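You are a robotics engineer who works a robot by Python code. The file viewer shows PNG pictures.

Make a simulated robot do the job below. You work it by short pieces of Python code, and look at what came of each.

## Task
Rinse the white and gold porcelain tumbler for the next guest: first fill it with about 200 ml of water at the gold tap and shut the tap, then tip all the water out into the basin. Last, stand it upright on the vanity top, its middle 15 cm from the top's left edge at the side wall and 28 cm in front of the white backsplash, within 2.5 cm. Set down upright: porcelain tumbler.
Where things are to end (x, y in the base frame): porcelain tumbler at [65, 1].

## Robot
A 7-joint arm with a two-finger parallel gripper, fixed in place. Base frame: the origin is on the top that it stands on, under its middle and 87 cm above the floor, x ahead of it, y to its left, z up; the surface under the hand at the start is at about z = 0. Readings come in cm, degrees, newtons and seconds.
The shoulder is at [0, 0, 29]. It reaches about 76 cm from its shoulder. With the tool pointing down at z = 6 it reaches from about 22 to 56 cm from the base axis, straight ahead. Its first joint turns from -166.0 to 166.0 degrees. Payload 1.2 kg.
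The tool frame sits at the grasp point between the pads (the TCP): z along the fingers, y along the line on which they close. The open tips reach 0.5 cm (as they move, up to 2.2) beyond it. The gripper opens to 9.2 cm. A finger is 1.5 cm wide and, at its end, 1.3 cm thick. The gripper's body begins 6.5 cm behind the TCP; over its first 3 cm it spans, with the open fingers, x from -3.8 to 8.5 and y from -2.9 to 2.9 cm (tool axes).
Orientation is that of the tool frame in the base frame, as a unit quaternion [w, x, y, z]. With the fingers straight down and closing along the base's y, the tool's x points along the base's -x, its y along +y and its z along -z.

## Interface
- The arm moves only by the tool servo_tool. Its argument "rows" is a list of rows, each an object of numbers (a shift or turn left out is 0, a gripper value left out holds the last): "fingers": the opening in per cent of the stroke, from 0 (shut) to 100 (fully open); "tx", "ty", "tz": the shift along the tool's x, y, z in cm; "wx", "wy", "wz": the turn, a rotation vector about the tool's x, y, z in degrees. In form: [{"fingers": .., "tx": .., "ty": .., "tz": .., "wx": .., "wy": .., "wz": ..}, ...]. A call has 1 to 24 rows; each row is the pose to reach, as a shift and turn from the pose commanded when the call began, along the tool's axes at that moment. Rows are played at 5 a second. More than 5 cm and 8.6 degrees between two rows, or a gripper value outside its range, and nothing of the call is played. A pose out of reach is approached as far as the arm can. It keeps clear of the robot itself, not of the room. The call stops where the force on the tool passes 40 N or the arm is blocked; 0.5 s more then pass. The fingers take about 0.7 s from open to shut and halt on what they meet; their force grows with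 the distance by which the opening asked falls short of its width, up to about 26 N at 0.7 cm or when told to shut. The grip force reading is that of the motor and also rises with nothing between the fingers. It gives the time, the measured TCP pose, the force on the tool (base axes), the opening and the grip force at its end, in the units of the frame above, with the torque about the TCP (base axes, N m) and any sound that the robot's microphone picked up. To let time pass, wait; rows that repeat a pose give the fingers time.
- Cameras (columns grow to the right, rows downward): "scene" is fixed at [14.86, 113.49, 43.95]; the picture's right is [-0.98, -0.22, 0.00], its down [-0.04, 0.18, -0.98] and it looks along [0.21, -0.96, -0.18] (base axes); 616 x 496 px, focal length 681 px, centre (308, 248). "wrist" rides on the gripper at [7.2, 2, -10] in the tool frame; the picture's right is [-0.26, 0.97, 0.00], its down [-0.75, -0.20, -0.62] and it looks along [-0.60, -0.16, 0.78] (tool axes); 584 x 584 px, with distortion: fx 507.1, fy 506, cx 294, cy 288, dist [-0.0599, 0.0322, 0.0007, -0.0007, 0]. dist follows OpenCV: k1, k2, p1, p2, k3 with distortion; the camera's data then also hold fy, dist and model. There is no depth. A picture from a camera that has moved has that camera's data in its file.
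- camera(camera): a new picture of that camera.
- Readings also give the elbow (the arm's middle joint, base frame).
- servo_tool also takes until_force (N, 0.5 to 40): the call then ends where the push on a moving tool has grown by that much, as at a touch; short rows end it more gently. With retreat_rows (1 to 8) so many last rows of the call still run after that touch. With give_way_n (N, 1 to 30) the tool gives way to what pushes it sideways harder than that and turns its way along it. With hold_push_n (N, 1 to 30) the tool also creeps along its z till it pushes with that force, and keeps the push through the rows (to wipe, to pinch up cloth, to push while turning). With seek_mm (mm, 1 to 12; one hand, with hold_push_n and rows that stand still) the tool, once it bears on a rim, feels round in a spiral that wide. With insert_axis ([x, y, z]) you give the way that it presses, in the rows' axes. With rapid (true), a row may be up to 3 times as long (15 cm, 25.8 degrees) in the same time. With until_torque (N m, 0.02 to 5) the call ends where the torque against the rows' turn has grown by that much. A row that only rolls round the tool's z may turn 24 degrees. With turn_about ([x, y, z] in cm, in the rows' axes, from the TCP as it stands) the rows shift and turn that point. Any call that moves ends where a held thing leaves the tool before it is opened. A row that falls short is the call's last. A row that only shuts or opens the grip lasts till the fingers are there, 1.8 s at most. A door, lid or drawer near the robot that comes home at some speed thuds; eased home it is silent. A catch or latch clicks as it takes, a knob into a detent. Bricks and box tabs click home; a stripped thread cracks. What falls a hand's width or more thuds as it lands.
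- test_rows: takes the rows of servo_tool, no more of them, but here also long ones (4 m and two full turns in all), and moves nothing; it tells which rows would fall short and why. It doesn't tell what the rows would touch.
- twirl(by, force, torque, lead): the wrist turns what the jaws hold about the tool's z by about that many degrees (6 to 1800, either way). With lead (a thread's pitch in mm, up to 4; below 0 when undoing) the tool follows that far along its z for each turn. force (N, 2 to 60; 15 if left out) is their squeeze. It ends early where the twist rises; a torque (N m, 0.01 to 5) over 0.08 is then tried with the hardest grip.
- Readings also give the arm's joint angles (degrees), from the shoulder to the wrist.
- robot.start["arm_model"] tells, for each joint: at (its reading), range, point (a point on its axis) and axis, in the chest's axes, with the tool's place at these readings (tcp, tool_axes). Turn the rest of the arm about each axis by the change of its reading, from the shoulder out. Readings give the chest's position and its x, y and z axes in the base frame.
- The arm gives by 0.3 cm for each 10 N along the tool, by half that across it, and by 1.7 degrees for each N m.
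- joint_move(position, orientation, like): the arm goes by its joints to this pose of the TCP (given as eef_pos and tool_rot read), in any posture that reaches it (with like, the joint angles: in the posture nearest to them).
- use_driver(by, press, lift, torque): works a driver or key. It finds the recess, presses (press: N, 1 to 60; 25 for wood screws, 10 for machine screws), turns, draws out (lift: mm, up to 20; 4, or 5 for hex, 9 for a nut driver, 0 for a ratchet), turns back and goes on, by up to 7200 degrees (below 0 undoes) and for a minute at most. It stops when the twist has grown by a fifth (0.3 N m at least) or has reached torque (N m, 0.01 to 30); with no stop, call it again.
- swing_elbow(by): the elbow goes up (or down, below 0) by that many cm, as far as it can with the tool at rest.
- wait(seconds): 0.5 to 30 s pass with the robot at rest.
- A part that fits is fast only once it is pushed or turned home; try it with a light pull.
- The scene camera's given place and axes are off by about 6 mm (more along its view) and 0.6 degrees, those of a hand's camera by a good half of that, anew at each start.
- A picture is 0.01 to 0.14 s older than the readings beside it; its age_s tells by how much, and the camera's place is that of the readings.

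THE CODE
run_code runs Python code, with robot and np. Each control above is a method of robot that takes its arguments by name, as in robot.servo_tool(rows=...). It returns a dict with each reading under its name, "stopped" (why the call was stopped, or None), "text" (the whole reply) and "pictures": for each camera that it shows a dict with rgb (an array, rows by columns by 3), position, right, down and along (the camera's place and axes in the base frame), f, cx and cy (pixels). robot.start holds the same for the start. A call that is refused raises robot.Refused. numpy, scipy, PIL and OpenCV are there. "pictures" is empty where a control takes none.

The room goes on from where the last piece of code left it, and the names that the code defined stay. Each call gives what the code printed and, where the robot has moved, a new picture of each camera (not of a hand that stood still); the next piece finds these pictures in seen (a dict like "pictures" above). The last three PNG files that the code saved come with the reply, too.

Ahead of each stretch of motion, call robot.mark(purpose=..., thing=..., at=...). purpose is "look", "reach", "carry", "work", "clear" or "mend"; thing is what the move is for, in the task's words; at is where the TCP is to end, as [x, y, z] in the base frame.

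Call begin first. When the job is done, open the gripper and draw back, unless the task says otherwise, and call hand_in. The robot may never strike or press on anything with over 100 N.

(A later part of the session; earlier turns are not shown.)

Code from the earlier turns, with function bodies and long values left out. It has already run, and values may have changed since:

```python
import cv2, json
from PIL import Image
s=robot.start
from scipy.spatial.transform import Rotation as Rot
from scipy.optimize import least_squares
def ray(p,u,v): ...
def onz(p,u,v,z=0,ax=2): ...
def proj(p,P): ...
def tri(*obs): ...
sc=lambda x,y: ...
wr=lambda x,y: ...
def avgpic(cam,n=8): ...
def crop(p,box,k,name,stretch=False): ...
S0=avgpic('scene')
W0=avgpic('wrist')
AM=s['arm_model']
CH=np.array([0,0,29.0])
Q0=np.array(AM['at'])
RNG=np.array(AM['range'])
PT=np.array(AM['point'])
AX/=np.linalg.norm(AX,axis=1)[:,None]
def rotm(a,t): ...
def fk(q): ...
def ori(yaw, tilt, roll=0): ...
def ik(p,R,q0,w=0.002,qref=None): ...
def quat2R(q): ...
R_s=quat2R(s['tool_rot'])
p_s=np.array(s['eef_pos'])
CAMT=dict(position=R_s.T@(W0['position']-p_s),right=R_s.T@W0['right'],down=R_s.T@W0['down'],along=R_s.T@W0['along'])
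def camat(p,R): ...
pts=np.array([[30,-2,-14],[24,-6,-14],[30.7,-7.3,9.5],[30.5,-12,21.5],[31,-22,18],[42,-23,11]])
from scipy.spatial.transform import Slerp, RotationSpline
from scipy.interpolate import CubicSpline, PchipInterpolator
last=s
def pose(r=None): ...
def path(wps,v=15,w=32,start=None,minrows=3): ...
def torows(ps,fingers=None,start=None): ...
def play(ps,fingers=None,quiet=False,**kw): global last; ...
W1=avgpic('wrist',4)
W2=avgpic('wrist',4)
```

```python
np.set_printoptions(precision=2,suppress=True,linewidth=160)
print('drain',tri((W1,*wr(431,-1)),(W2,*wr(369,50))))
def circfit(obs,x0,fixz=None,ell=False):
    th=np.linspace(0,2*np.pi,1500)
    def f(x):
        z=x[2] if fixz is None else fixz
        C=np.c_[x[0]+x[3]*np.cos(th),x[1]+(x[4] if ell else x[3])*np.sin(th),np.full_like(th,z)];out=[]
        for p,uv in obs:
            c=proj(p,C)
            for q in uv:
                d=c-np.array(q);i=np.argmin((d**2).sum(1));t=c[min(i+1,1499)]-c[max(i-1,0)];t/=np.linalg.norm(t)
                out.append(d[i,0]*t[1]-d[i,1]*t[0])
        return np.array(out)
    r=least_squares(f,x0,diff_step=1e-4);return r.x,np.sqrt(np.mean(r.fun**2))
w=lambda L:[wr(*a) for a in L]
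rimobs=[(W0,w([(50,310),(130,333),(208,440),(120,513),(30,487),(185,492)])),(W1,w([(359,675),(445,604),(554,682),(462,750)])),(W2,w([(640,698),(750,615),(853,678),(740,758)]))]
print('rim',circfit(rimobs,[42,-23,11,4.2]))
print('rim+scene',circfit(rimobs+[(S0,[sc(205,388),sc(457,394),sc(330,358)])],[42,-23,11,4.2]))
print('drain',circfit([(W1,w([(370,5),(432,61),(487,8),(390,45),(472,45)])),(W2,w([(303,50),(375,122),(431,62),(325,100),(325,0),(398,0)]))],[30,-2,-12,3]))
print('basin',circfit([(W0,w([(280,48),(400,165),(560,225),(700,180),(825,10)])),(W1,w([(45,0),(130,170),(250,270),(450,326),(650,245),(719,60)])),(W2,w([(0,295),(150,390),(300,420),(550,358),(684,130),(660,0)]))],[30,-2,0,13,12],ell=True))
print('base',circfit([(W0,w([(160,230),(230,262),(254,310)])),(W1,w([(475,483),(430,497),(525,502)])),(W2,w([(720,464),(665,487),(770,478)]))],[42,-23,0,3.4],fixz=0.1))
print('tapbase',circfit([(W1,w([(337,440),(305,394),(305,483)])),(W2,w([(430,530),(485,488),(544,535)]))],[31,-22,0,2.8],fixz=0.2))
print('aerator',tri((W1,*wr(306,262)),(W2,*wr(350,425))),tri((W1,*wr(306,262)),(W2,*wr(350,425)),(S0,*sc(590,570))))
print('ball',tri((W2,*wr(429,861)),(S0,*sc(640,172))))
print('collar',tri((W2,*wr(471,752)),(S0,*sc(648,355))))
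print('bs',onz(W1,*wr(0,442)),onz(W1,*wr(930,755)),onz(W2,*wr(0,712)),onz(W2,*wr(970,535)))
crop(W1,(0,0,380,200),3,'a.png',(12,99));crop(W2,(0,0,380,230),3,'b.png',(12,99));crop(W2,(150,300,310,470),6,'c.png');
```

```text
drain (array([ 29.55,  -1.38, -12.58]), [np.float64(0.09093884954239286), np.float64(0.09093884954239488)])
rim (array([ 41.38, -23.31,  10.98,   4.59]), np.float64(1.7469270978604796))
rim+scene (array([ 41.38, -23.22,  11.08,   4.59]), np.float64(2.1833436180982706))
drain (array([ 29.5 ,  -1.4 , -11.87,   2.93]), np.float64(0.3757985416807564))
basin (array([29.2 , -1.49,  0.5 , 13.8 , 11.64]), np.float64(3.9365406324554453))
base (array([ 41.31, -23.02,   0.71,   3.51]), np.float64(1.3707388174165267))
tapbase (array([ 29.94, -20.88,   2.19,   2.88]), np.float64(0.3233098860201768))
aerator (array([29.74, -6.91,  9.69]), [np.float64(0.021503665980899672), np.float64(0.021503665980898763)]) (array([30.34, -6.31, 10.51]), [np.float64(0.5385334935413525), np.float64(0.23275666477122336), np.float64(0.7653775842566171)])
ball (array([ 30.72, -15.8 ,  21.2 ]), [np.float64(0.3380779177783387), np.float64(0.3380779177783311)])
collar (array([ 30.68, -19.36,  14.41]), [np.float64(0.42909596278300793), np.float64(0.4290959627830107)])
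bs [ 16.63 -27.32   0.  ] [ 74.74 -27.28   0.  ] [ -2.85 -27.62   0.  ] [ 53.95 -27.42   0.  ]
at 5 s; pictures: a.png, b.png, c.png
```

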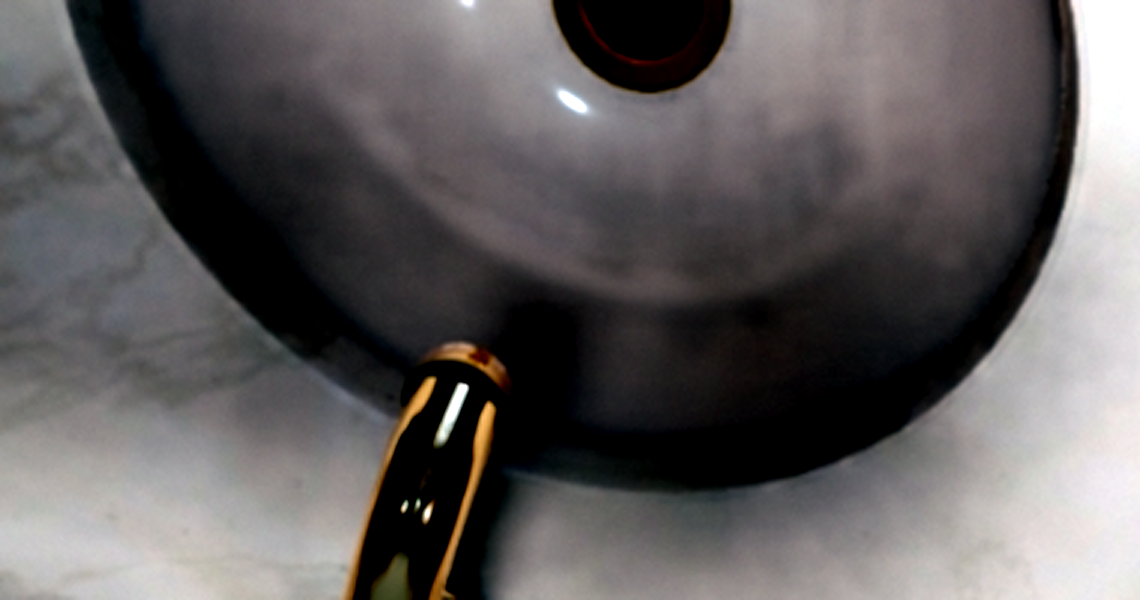

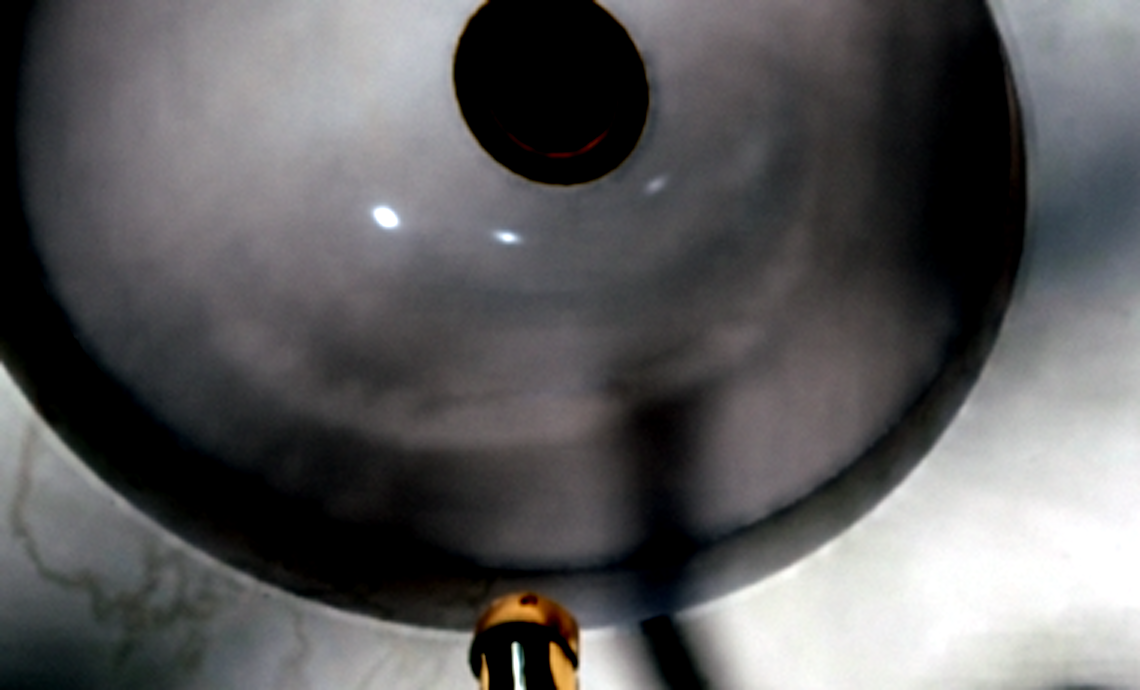

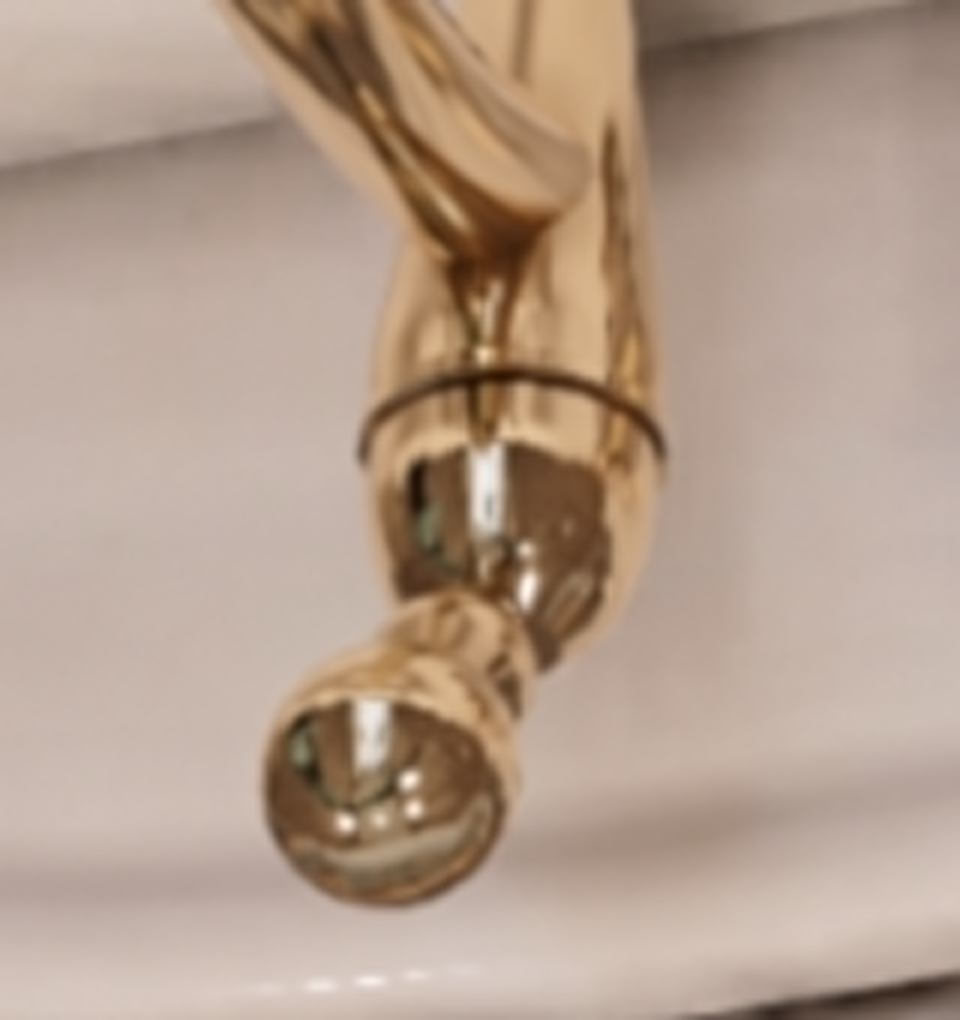

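```python
o,d=ray(W1,*wr(838,15));Pc=onz(W1,*wr(838,15));Ld=d*[1,1,-1];print(Pc,Ld)
for H in(110,150,190):
    L=Pc+Ld*H/Ld[2];print('light',L)
    for nm,p,q in[('W1a',W1,(382,68)),('W1b',W1,(312,-2)),('W2a',W2,(257,145)),('W2b',W2,(338,157)),('W2c',W2,(436,123))]:
        P=onz(p,*wr(*q),-11.3);o,d=ray(p,*wr(*q));l=(L-P)/np.linalg.norm(L-P);n=l-d;n/=np.linalg.norm(n)
        print(nm,P-[29.5,-1.4,0],n,round(np.degrees(np.arccos(n[2])),1))
def circ(c,r,ry=None,n=200):
    th=np.linspace(0,2*np.pi,n);return np.c_[c[0]+r*np.cos(th),c[1]+(ry or r)*np.sin(th),np.full(n,c[2])]
def over(p,box,k,name,curves):
    a=crop(p,box,k,None).copy()
    for C in curves:
        for u,v in proj(p,C):
            if abs(u)<5000 and abs(v)<5000: cv2.circle(a,(int(round((u-box[0]+.5)*k-.5)),int(round((v-box[1]+.5)*k-.5))),1,(0,255,0),-1)
    if name: Image.fromarray(a).save(name)
    return a
cs=[circ((41.38,-23.3,11),4.4,n=60),circ((41.38,-23.3,0),3.4,n=60)]
Image.fromarray(np.vstack([np.hstack([over(W0,(0,100,170,270),4,None,cs),over(W1,(140,220,310,390),4,None,cs)]),np.hstack([over(W2,(290,220,460,390),4,None,cs),over(S0,(278,262,363,347),8,None,cs)])])).save('a.png')
```

```text
[45.18  7.11  0.  ] [ 0.26 -0.05  0.96]
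light [ 74.49   0.93 110.  ]
W1a [ -1.07  -3.83 -11.3 ] [0.22 0.15 0.96] 15.7
W1b [ -5.19  -2.15 -11.3 ] [0.27 0.13 0.95] 17.6
W2a [ -6.49  -2.33 -11.3 ] [0.37 0.16 0.92] 23.5
W2b [ -2.93  -3.84 -11.3 ] [0.32 0.18 0.93] 21.7
W2c [  2.22  -3.44 -11.3 ] [0.26 0.18 0.95] 18.4
light [ 85.15  -1.32 150.  ]
W1a [ -1.07  -3.83 -11.3 ] [0.21 0.14 0.97] 14.7
W1b [ -5.19  -2.15 -11.3 ] [0.26 0.12 0.96] 16.5
W2a [ -6.49  -2.33 -11.3 ] [0.35 0.15 0.92] 22.4
W2b [ -2.93  -3.84 -11.3 ] [0.31 0.17 0.94] 20.7
W2c [  2.22  -3.44 -11.3 ] [0.25 0.16 0.95] 17.6
light [ 95.82  -3.57 190.  ]
W1a [ -1.07  -3.83 -11.3 ] [0.2  0.13 0.97] 14.1
W1b [ -5.19  -2.15 -11.3 ] [0.25 0.11 0.96] 15.8
W2a [ -6.49  -2.33 -11.3 ] [0.34 0.14 0.93] 21.7
W2b [ -2.93  -3.84 -11.3 ] [0.3  0.16 0.94] 20.1
W2c [  2.22  -3.44 -11.3 ] [0.25 0.16 0.96] 17.1
at 5 s; pictures: a.png
```

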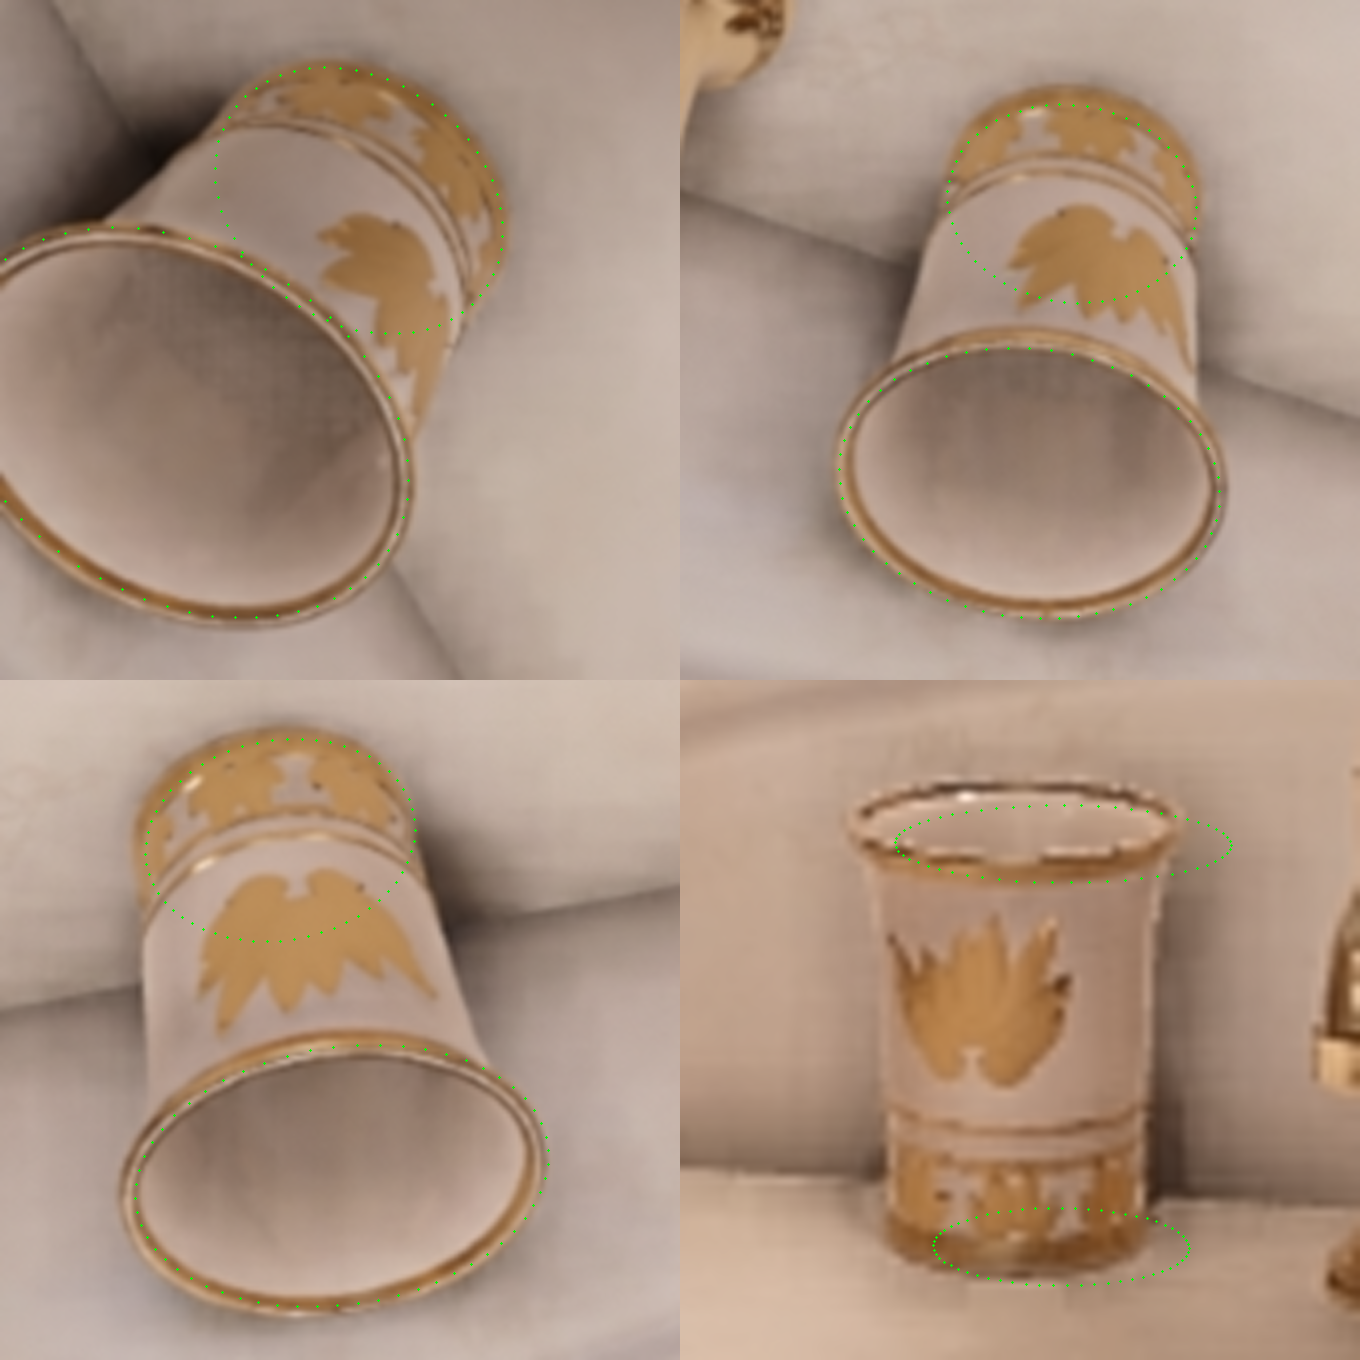

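```python
BC=np.array([29.5,-1.4,0])
def bowl(p,n,a=13.9,b=12.3,z0=-3.2,D=8.8,box=(0,0,420,230)):
    U,V=np.meshgrid(np.arange(box[0],box[2]),np.arange(box[1],box[3]))
    K=np.array([[p['f'],0,p['cx']],[0,p['fy'],p['cy']],[0,0,1]])
    xy=cv2.undistortPoints(np.stack([U,V],-1).reshape(-1,1,2).astype(float),K,np.array(p['dist'])).reshape(-1,2)
    d=p['along']+xy[:,:1]*p['right']+xy[:,1:]*p['down'];d/=np.linalg.norm(d,axis=1)[:,None];o=p['position']-BC
    F=lambda P:np.hypot(P[:,0]/a,P[:,1]/b)**n+np.abs((z0-P[:,2])/D)**n-1
    lo=(z0-o[2])/d[:,2];hi=(z0-D-.1-o[2])/d[:,2];ok=F(o+d*lo[:,None])<0
    for _ in range(25):
        m=(lo+hi)/2;i=F(o+d*m[:,None])<0;lo=np.where(i,m,lo);hi=np.where(i,hi,m)
    P=o+d*lo[:,None];N=-np.stack([F(P+e*1e-3)-F(P-e*1e-3) for e in np.eye(3)],1);N/=np.linalg.norm(N,axis=1)[:,None]
    r=d-2*(d*N).sum(1)[:,None]*N;Q=P+r*(-P[:,2]/r[:,2])[:,None]
    esc=ok&(r[:,2]>0)&(np.hypot(Q[:,0]/13.5,Q[:,1]/11.9)<1)
    return esc.reshape(U.shape)
out=[]
for p in(W0,W1,W2):
    a=crop(p,(0,0,420,230),2,None,(15,97)).copy()
    for n,c in[(1.7,(255,0,0)),(2,(0,255,0)),(2.5,(0,128,255)),(3.5,(255,255,0))]:
        m=cv2.resize(bowl(p,n).astype(np.uint8),None,fx=2,fy=2)
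        for cn in cv2.findContours(m,cv2.RETR_LIST,cv2.CHAIN_APPROX_NONE)[0]:
            for q in cn[::12,0]:cv2.circle(a,tuple(int(x) for x in q),1,c,-1)
    out.append(a)
Image.fromarray(np.vstack(out)).save('a.png')
crop(S0,(345,228,400,322),12,'b.png');
```

```text
at 5 s; pictures: a.png, b.png
```

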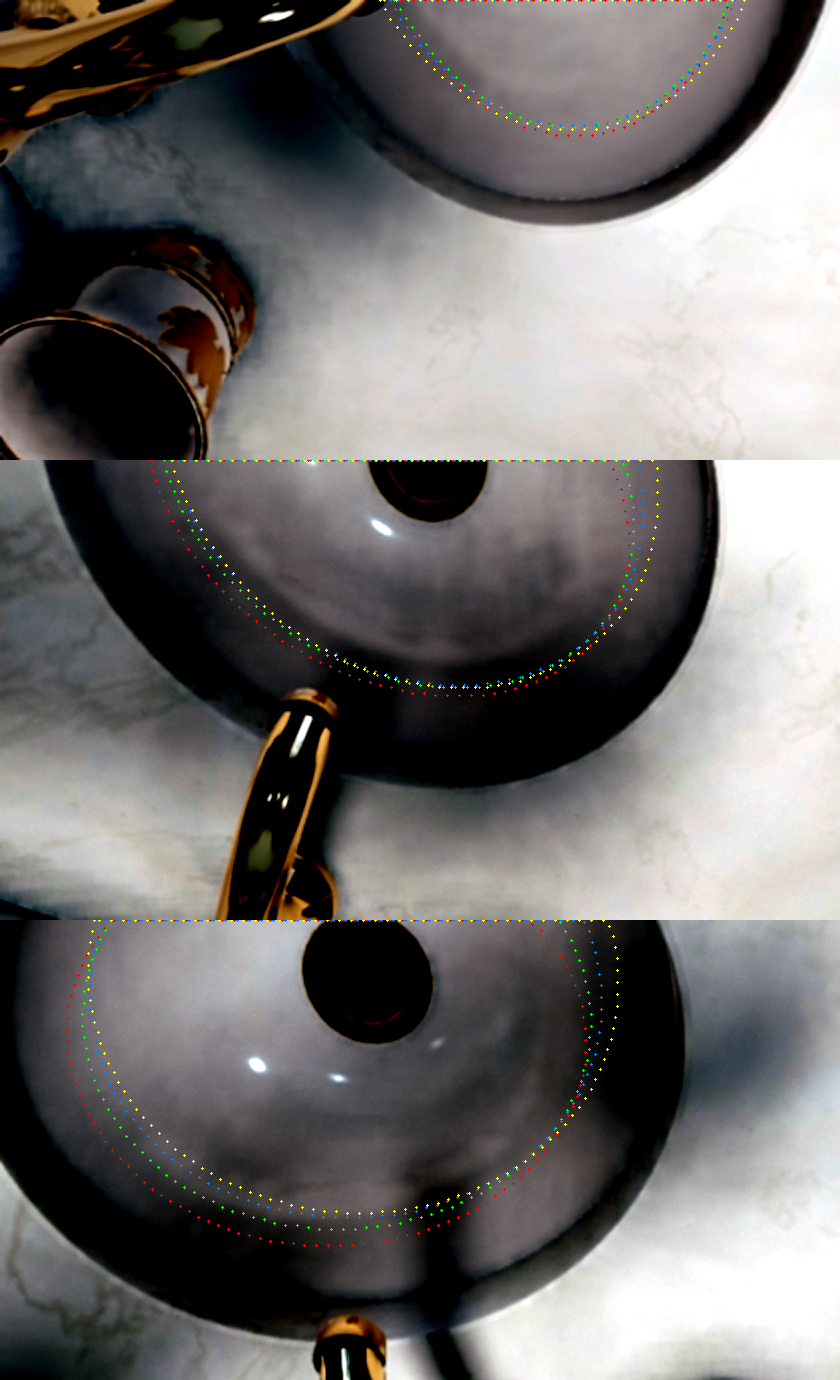

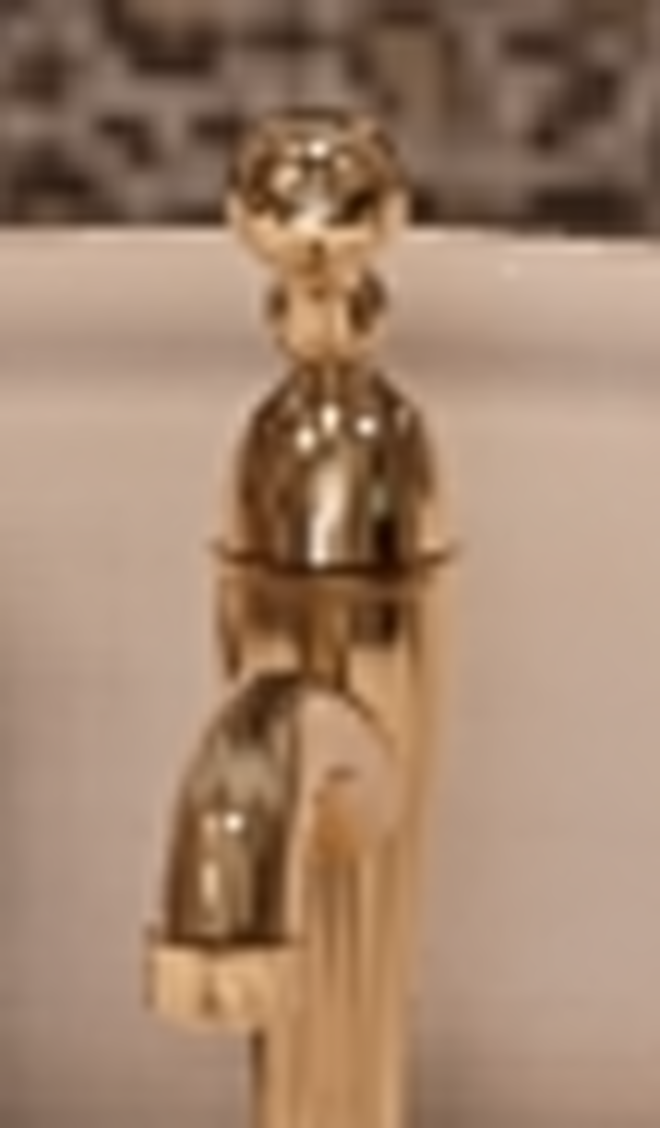

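```python
robot.mark(purpose='reach',thing='gold tap lever',at=[29.7,-15.7,20.7])
ps=path([((30.3,-10.5,26.3),ori(-90,40))],v=13,w=28)
play(ps,fingers=np.linspace(95,55,len(ps)))
W3=avgpic('wrist',4);S3=avgpic('scene',4);r3=last
crop(W3,(0,0,584,584),2,'a.png');crop(S3,(270,150,470,350),5,'b.png');
```

```text
time_s: 7.0
eef_pos: [30.51, -10.57, 26.46]
tool_rot: [0.247, 0.663, 0.665, -0.24]
ft_force: [0.2, 0.0, -0.1]
torque: [0.04, 0.02, 0.0]
width: 5.03
grip_force: 0.0
joint angles: [-12.7, 14.4, -0.4, 119.5, 55.2, 39.7, 62.9]
elbow: [10.11, 2.04, 56.32]
joints allow a turn about the tool's z of: [110.0, -230.0]
 stopped: None
at 7 s; pictures: scene, wrist, a.png, b.png
```

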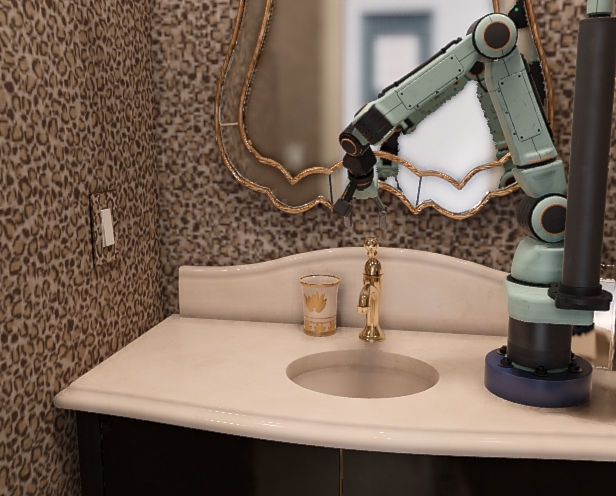

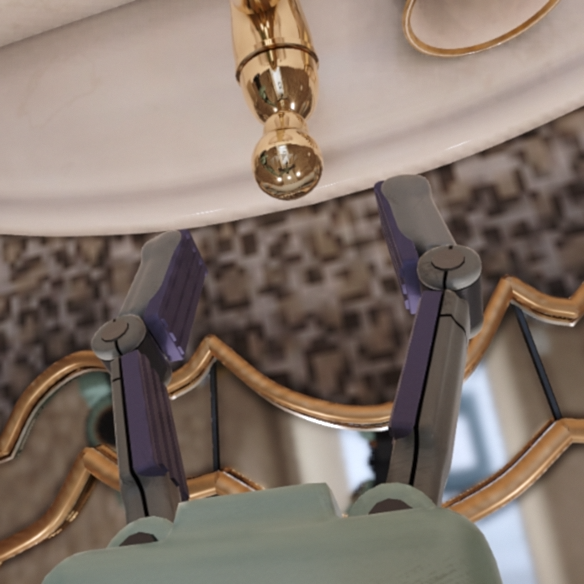

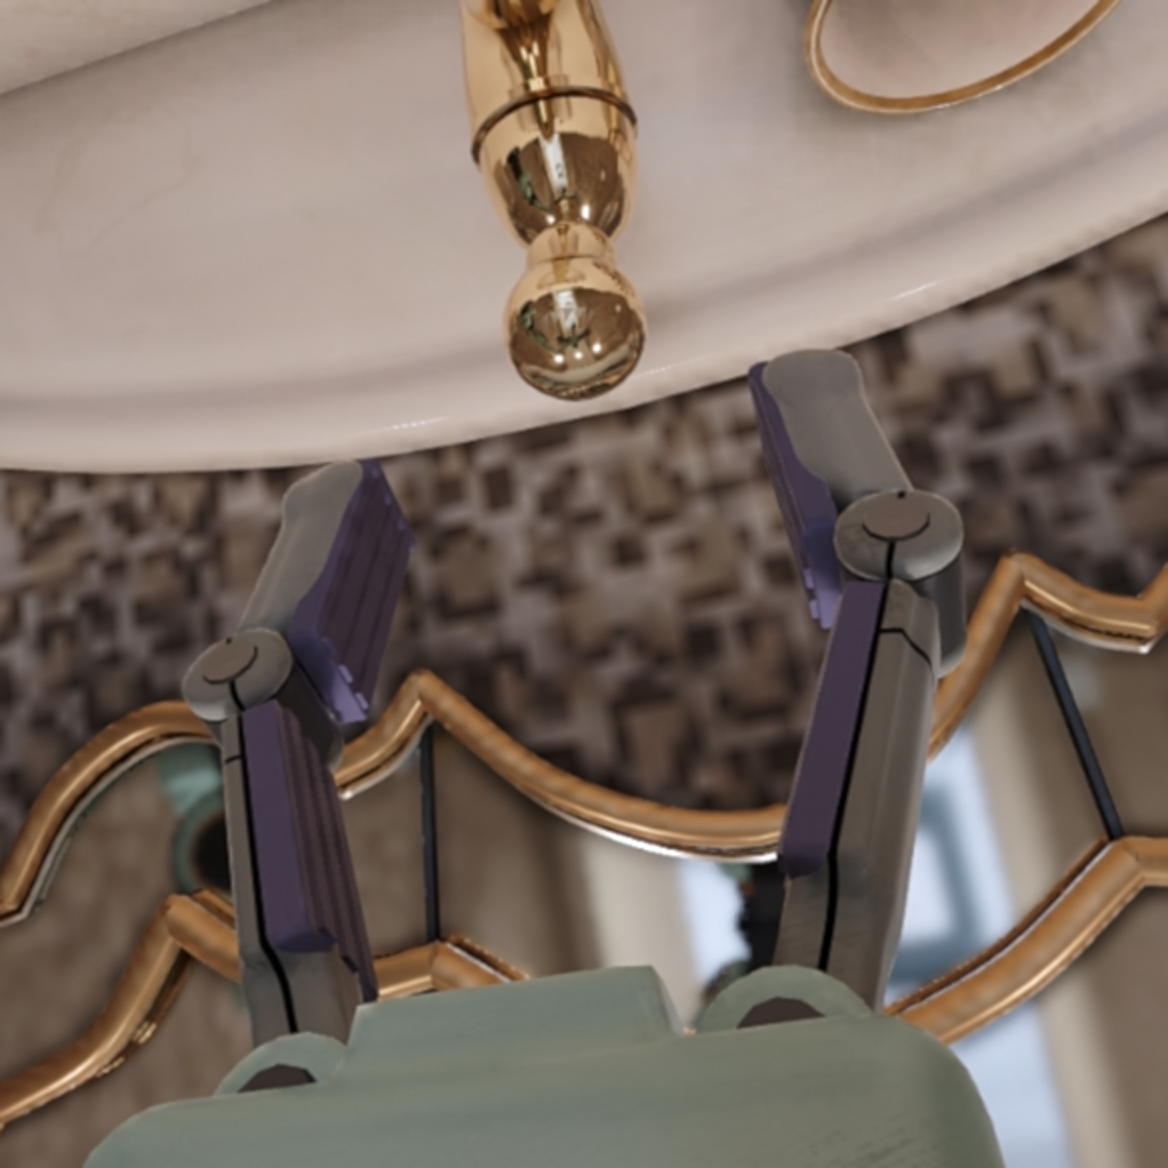

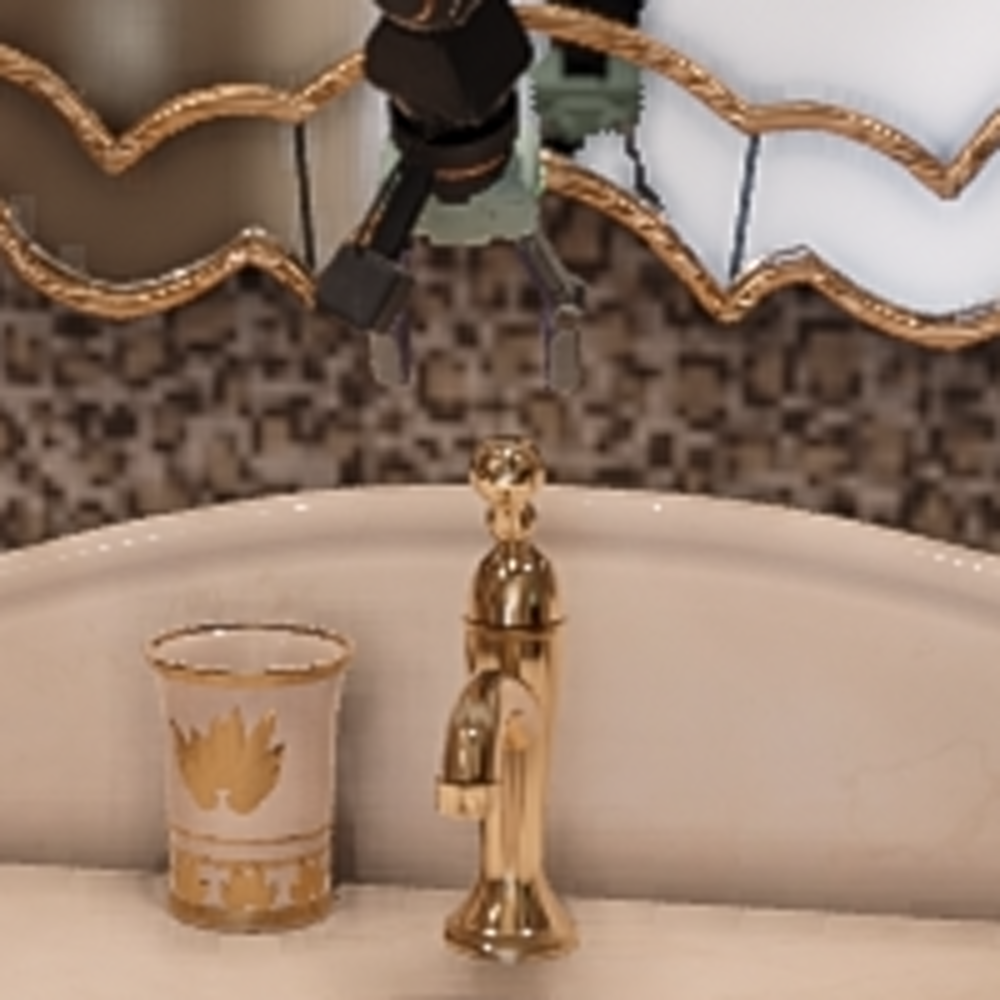

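```python
print('ball',tri((W2,*wr(429,861)),(W3,*wr(575,329))))
print('collar',tri((W2,*wr(471,751)),(W3,*wr(555,140))))
def adj(p,x):
    M=np.array([p['right'],p['down'],p['along']]).T;M2=M@Rot.from_rotvec(x[3:],degrees=True).as_matrix()
    c=dict(p);c['position']=p['position']+M@x[:3];c['right'],c['down'],c['along']=M2.T;return c
s3=lambda x,y:(270+(x+.5)/5-.5,150+(y+.5)/5-.5)
pobs=dict(ball=[(W2,wr(429,861)),(W3,wr(575,329)),(S0,sc(640,172))],
 collar=[(W2,wr(471,751)),(W3,wr(555,140)),(S0,sc(648,353))],
 aer=[(W1,wr(306,262)),(W2,wr(350,425)),(S0,sc(590,570))],
 drain=[(W1,wr(431,-1)),(W2,wr(369,50))],
 fin=[(W2,wr(456,815)),(W3,wr(570,262)),(S0,sc(643,230))],
 m1=[(W3,wr(421,673)),(S3,s3(724,323))],m2=[(W3,wr(1013,553)),(S3,s3(313,308))],
 corner=[(W0,wr(366,762)),(W1,wr(930,755)),(S0,(179.5,316.5))])
cobs=dict(rim=rimobs+[(W3,w([(806,40),(900,113),(1000,89),(1115,10)])),(S0,[sc(205,388),sc(457,394),sc(330,358)])],
 basin=[(W0,w([(400,165),(560,225),(700,180),(825,10)])),(W1,w([(45,0),(130,170),(250,270),(450,326),(650,245),(719,60)])),(W2,w([(0,295),(150,390),(300,420),(550,358),(684,130),(660,0)])),(S0,[sc(127,940),sc(1047,970),sc(590,803),sc(610,1101)])],
 base=[(W0,w([(160,230),(230,262),(254,310)])),(W1,w([(475,483),(430,497),(525,502)])),(W2,w([(720,464),(665,487),(770,478)])),(S0,[sc(330,729),sc(232,700),sc(428,703)])])
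def cres(c,uv):
    out=[]
    for q in uv:
        d=c-np.array(q);i=np.argmin((d**2).sum(1));t=c[(i+1)%len(c)]-c[i-1];t/=np.linalg.norm(t);out.append(d[i,0]*t[1]-d[i,1]*t[0])
    return out
names=list(pobs);X0=np.array([tri(*[(p,*q) for p,q in pobs[n]])[0] for n in names])
def f(x):
    A=lambda p:adj(p,x[:6] if 'dist' in p else x[6:12])
    r=list(x[:6]/.3)+list(x[6:12]/[.5,.5,1,.5,.5,.5])
    for n,X in zip(names,x[21:].reshape(-1,3)):
        for p,q in pobs[n]: r+=list(proj(A(p),X)[0]-q)
    C=dict(rim=circ(x[12:15],x[15],n=700),base=circ((x[12],x[13],.25),x[16],n=700),basin=circ((x[17],x[18],-.1),x[19],x[20],n=700))
    for n in C:
        for p,uv in cobs[n]: r+=cres(proj(A(p),C[n]),uv)
    return np.array(r)
res=least_squares(f,np.r_[np.zeros(12),41.4,-23.2,11,4.5,3.4,29.5,-1.4,13.5,12,X0.ravel()],loss='soft_l1',max_nfev=40)
x=res.x;print(x[:6],x[6:12],'\nrim',x[12:17],'basin',x[17:21],dict(zip(names,x[21:].reshape(-1,3))),np.sqrt(np.mean(res.fun**2)));print(res.fun.round(1))
XW,XS=x[:6],x[6:12]
A=lambda p:adj(p,XW if 'dist' in p else XS)
p3,R3=pose(r3)
print((proj(A(S3),[p3+R3@[0,a,1.5] for a in(2.5,-2.5)])-[270,150]+.5)*5)
print((proj(A(W3),[p3+R3@[b,a,1.7] for a in(2.5,-2.5) for b in(.75,-.75)])+.5)*2)
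```

```text
ball (array([ 29.72, -17.86,  20.11]), [np.float64(0.10848837564448519), np.float64(0.10848837564448455)])
collar (array([ 29.76, -21.14,  13.27]), [np.float64(0.07268714775743389), np.float64(0.07268714775743244)])
[ 0.13 -0.1   0.14 -0.14 -0.1   0.27] [ 0.22 -0.   -0.2  -0.16  0.41  0.1 ] 
rim [ 41.29 -22.94  11.32   4.54   3.53] basin [29.47 -1.47 13.73 11.8 ] {'ball': array([ 29.94, -17.39,  20.28]), 'collar': array([ 29.94, -20.78,  13.53]), 'aer': array([29.93, -6.81,  9.81]), 'drain': array([ 29.84,  -1.31, -12.09]), 'fin': array([ 29.91, -19.39,  17.64]), 'm1': array([ 22.26, -27.04,  24.96]), 'm2': array([ 39.93, -29.86,  24.73]), 'corner': array([ 75.09, -27.92,  -0.43])} 1.8478297716016083
[ 0.4 -0.3  0.5 -0.5 -0.3  0.9  0.4 -0.  -0.2 -0.3  0.8  0.2  0.3 -2.2 -0.1  0.7 -0.   0.1  0.1 -0.7 -0.   0.3  0.1 -0.2  0.2  0.9 -0.4 -0.6  0.5 -0.1  0.
 -0.5  0.3  0.4 -1.5  2.3  0.7 -0.6  0.6  1.7  0.   0.  -0.   0.   0.   0.   0.   0.1  0.7  0.5 -1.   0.1 -0.1  0.3  0.3 -1.1 -0.2 -0.5  1.7 -0.5 -2.6  3.1
  0.8 -0.7  0.1  2.5 -1.5  1.1 -0.  -0.   0.5  0.3 -0.6  0.  -0.2 -0.4 -0.9 -0.3  1.8  0.5  2.3 -0.3 -0.8 -0.2  1.3  0.4  0.7  0.5  0.8 -0.8  0.  -3.6 -1.5
 -1.5 -0.9  0.2  0.8 14.9  7.   1.7  0.4 -0.1 -0.5 -0.7 -0.3  1.   0.4]
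[[409.91 360.58]
 [543.42 365.63]]
[[768.38 384.79]
 [786.24 480.47]
 [399.08 473.55]
 [438.59 558.47]]
at 7 s; pictures: none, as the robot has not moved
```

```python
robot.mark(purpose='reach',thing='gold tap lever',at=[29.85,-17.1,20.8])
ps=path([((29.8,-17.1,20.8),ori(-90,40))],v=9)
play(ps,fingers=np.linspace(55,48,len(ps)),until_force=None) if False else play(ps,fingers=np.linspace(55,48,len(ps)))
W4=avgpic('wrist',3);r4=last
print(proj(A(W4),[[29.85,-17.6,20.2]]))
```

```text
time_s: 8.8
eef_pos: [29.62, -17.15, 20.67]
tool_rot: [0.24, 0.665, 0.664, -0.244]
ft_force: [0.6, -0.1, -0.1]
torque: [-0.02, 0.0, 0.01]
width: 4.31
grip_force: 0.0
joint angles: [-2.7, 20.7, -4.9, 125.3, 43.1, 25.3, 66.0]
elbow: [12.93, 0.48, 55.27]
joints allow a turn about the tool's z of: [100.0, -240.0]
 stopped: None 
[[305.5  261.75]]
at 9 s; pictures: scene, wrist
```

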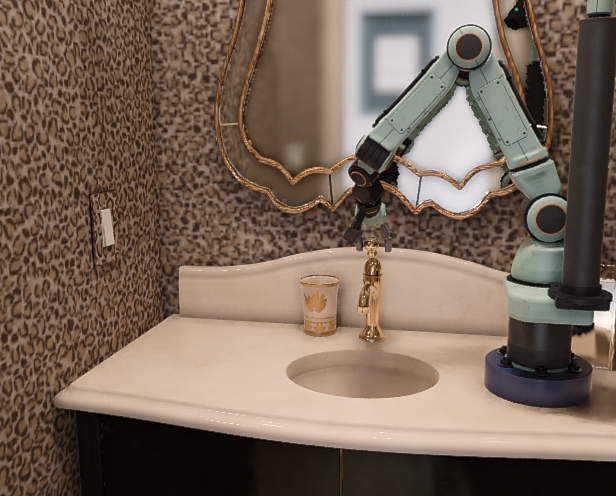

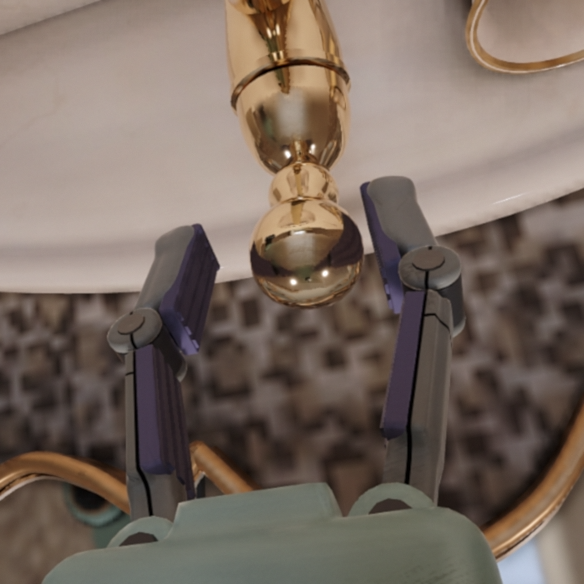

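```python
B,e=tri((A(W2),*wr(429,861)),(A(W3),*wr(575,329)),(A(W4),306,252));print(B,e)
p4,R4=pose();print(R4.T@(B-p4))
for p,q,r in[(W2,wr(429,861),20.7),(W3,wr(575,329),35.5),(W4,(306,252),56.5)]:
    o,d=ray(A(p),*q);print(2*r/507*((B-o)@p['along']))
for p in (W4,A(W4)):
    o,d=ray(p,306,252);print([R4.T@(o+d*t-p4) for t in(12.4,12.8,13.2)])
    print('pads',[R4.T@(o+d*((yy-(o-p4)@R4[:,1])/(d@R4[:,1]))-p4) for (o,d),yy in[(ray(p,200,224),-2.15),(ray(p,220,266),-2.15),(ray(p,198,353),-2.15),(ray(p,178,305),-2.15)]])
print('bead',tri((A(W2),*wr(456,818)),(A(W4),304,195)),'collar',tri((A(W2),*wr(471,751)),(A(W4),291,97)))
crop(W4,(150,0,450,380),3,'a.png');
```

```text
[ 29.8  -18.02  19.94] [np.float64(0.1676708353294337), np.float64(0.07083819867275154), np.float64(0.12499983074787212)]
[-0.2   0.18  1.12]
2.829946660574102
2.9367169465078424
3.0075829317873746
[array([0.58, 0.28, 0.11]), array([0.35, 0.23, 0.44]), array([0.13, 0.18, 0.77])]
pads [array([ 1.68, -2.15,  0.72]), array([ 0.27, -2.15,  0.8 ]), array([ 0.49, -2.15, -2.61]), array([ 1.66, -2.15, -2.37])]
[array([0.51, 0.38, 0.26]), array([0.29, 0.33, 0.59]), array([0.07, 0.28, 0.92])]
pads [array([ 1.46, -2.15,  1.17]), array([ 0.03, -2.15,  1.24]), array([ 0.26, -2.15, -2.27]), array([ 1.45, -2.15, -2.  ])]
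bead (array([ 29.95, -19.49,  17.58]), [np.float64(0.0682283545117577), np.float64(0.06822835451175979)]) collar (array([ 29.9 , -20.93,  13.41]), [np.float64(0.06435433138456924), np.float64(0.06435433138457332)])
at 9 s; pictures: a.png
```

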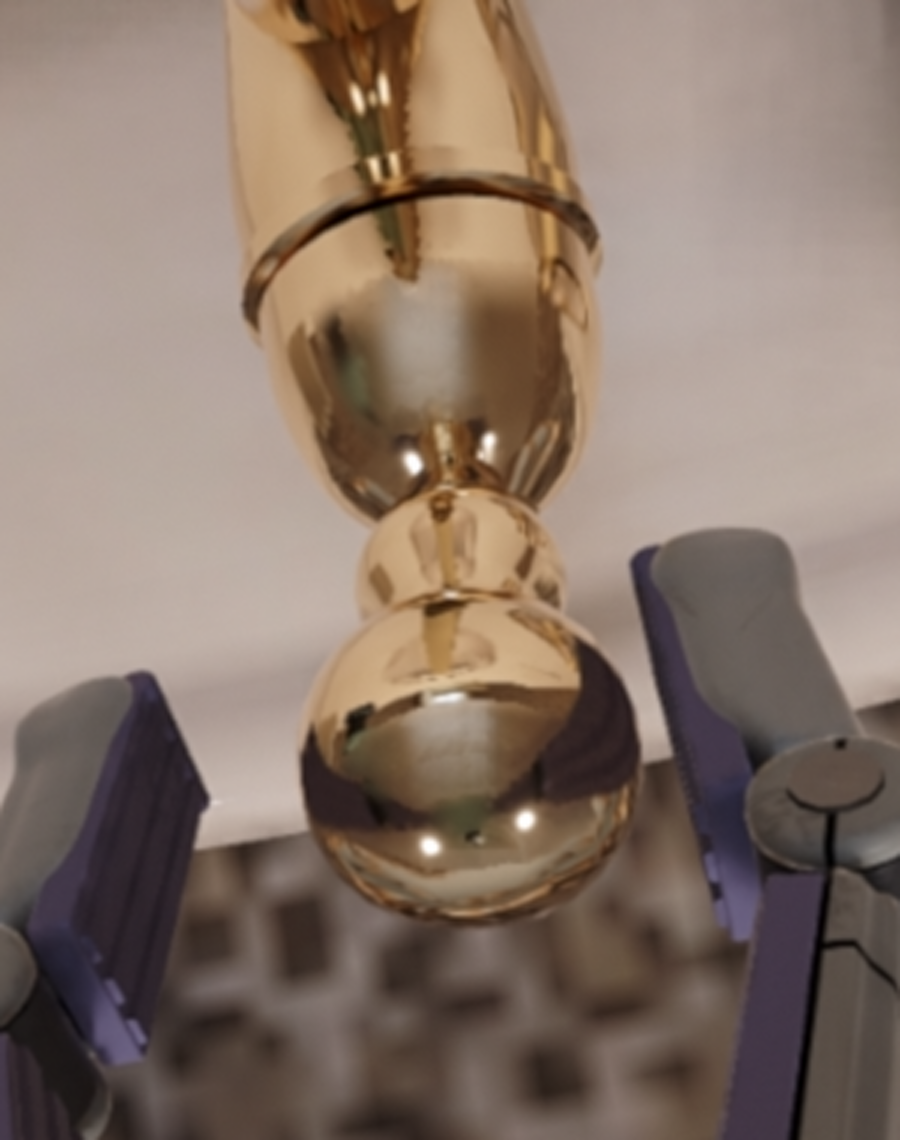

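```python
def show(r):
    print(r['time_s'],'p',r['eef_pos'],'F',r['ft_force'],'T',r['torque'],'w',r['width'],r['grip_force'],'q',r['joint angles'],'stop',r['stopped'],[l for l in r['text'].split('\n') if l.split(':')[0] not in('time_s','eef_pos','tool_rot','ft_force','torque','width','grip_force','joint angles','elbow','chest position','chest axes') and not l.startswith('joints allow')])
last=robot.servo_tool(rows=[dict(fingers=26)]);show(last);rg=last
HG=np.array([29.8,-21,13.8])
def arc(angles,start=None):
    p,R=start or pose();return [(HG+rotm([1,0,0],np.radians(a))@(p-HG),rotm([1,0,0],np.radians(a))@R) for a in angles]
if last['width']>2.3 and np.linalg.norm(last['ft_force'])<8:
    ps=arc([1.5,3.5,5.5,7])
    robot.mark(purpose='work',thing='gold tap lever',at=ps[-1][0].round(1).tolist())
    show(play(ps,quiet=True,until_force=9))
crop(robot.camera(camera='scene')['pictures']['scene'],(280,200,460,400),5,'a.png');
```

```text
9.6 p [29.68, -16.96, 20.68] F [2.0, 3.0, 1.2] T [0.02, -0.01, 0.04] w 2.87 15.3 q [-2.8, 20.6, -4.8, 125.3, 43.1, 25.3, 66.0] stop None ['mean force: [1.12, 1.29, 0.15]']
10.9 p [29.69, -17.73, 21.23] F [1.4, 4.5, 4.2] T [0.0, 0.14, 0.05] w 2.87 15.4 q [2.1, 17.8, -6.2, 122.9, 35.8, 29.3, 61.4] stop None []
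at 11 s; pictures: scene, wrist, a.png
```

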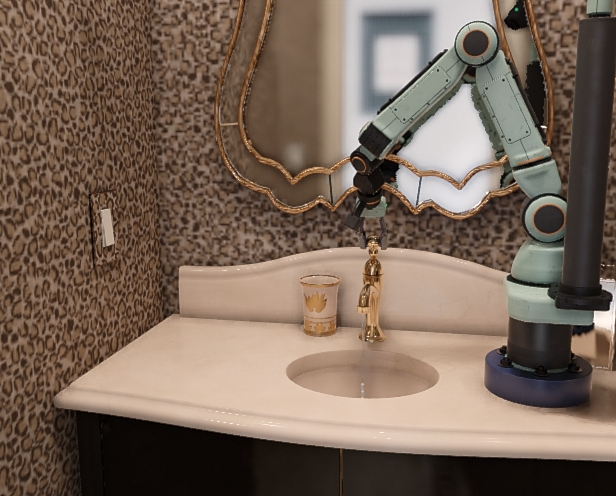

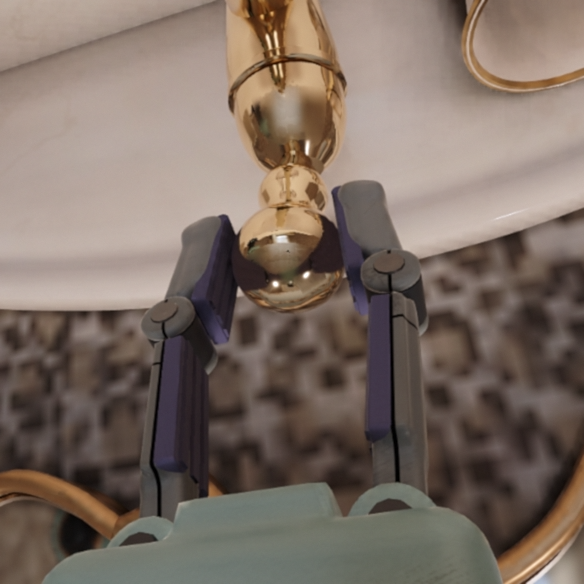

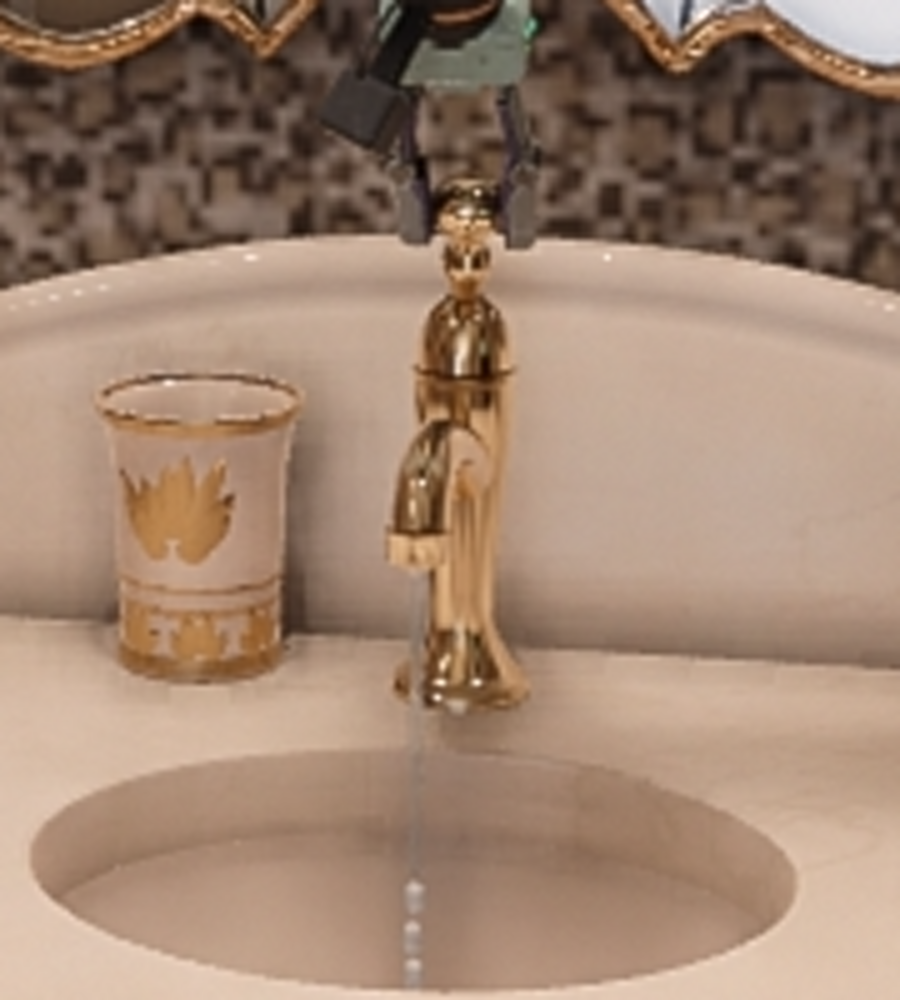

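```python
r_open=last;p_open,R_open=pose()
robot.mark(purpose='clear',thing='gold tap lever',at=[30.2,-13.8,23.6])
last=robot.servo_tool(rows=[dict(fingers=52)]);show(last);r_rel=last
robot.mark(purpose='reach',thing='porcelain tumbler',at=[41.3,-22.8,7.5])
ps=path([((30.2,-13.8,23.6),ori(-90,40)),((39,-12.5,19),ori(-90,52)),((41.3,-14.6,12.3),ori(-90,57))],v=14)
n=len(ps);show(play(ps,fingers=np.interp(np.arange(n),[0,2,n-4],[52,55,100]),quiet=True))
W5=last['pictures']['wrist'];r5=last
over(W5,(0,0,584,584),2,'a.png',[circ((41.3,-23,11.2),4.4,n=80),circ((41.3,-23,0),3.4,n=80)]);
```

```text
12.3 p [29.69, -17.77, 21.23] F [-0.2, -0.6, 0.5] T [-0.02, 0.02, -0.01] w 4.8 0.1 q [2.1, 17.8, -6.3, 122.9, 35.8, 29.3, 61.3] stop None ['mean force: [0.21, 0.01, 0.13]']
14.7 p [41.22, -14.93, 12.08] F [-0.1, 0.5, 0.2] T [-0.02, -0.02, -0.02] w 9.16 0.1 q [-12.5, 57.9, -6.3, 91.8, 58.9, 26.0, 69.4] stop None []
Traceback (most recent call last):
  File "code15", line 8, in <module>
    W5=last['pictures']['wrist'];r5=last
       ~~~~~~~~~~~~~~~~^^^^^^^^^
KeyError: 'wrist'
at 15 s; pictures: scene, wrist
```

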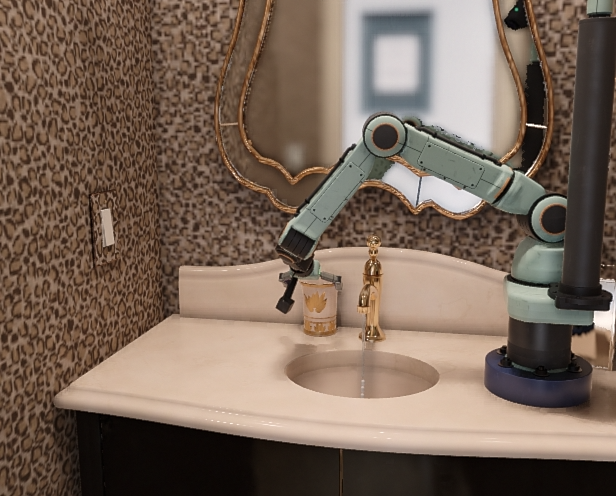

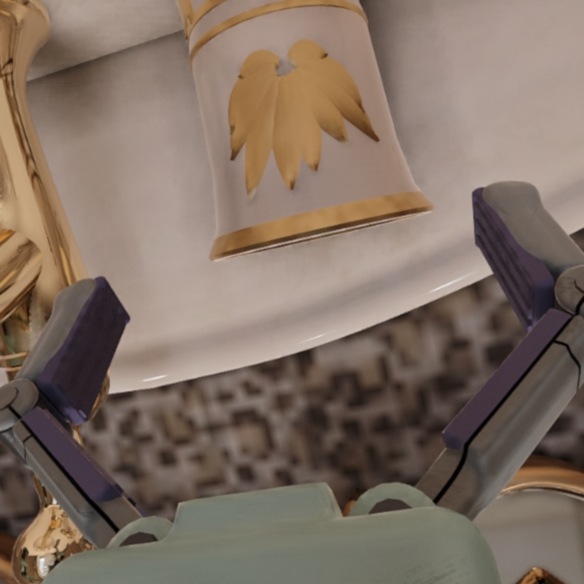

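```python
W5=seen['wrist'];r5=last
for p in(W5,A(W5)):
    a,b=onz(p,210,261,-23,1),onz(p,432,209,-23,1);print(a,b,(a+b)/2)
    p5,R5=pose()
    print([R5.T@(o+d*((.75-(o-p5)@R5[:,0])/(d@R5[:,0]))-p5) for o,d in(ray(p,103,278),ray(p,474,191))])
```

```text
[ 36.39 -23.    11.25] [ 45.64 -23.    11.19] [ 41.01 -23.    11.22]
[array([ 0.75, -5.1 ,  0.49]), array([0.75, 4.52, 0.59])]
[ 36.53 -23.    11.23] [ 45.71 -23.    11.21] [ 41.12 -23.    11.22]
[array([ 0.75, -4.95,  0.58]), array([0.75, 4.59, 0.6 ])]
at 15 s; pictures: none, as the robot has not moved
```

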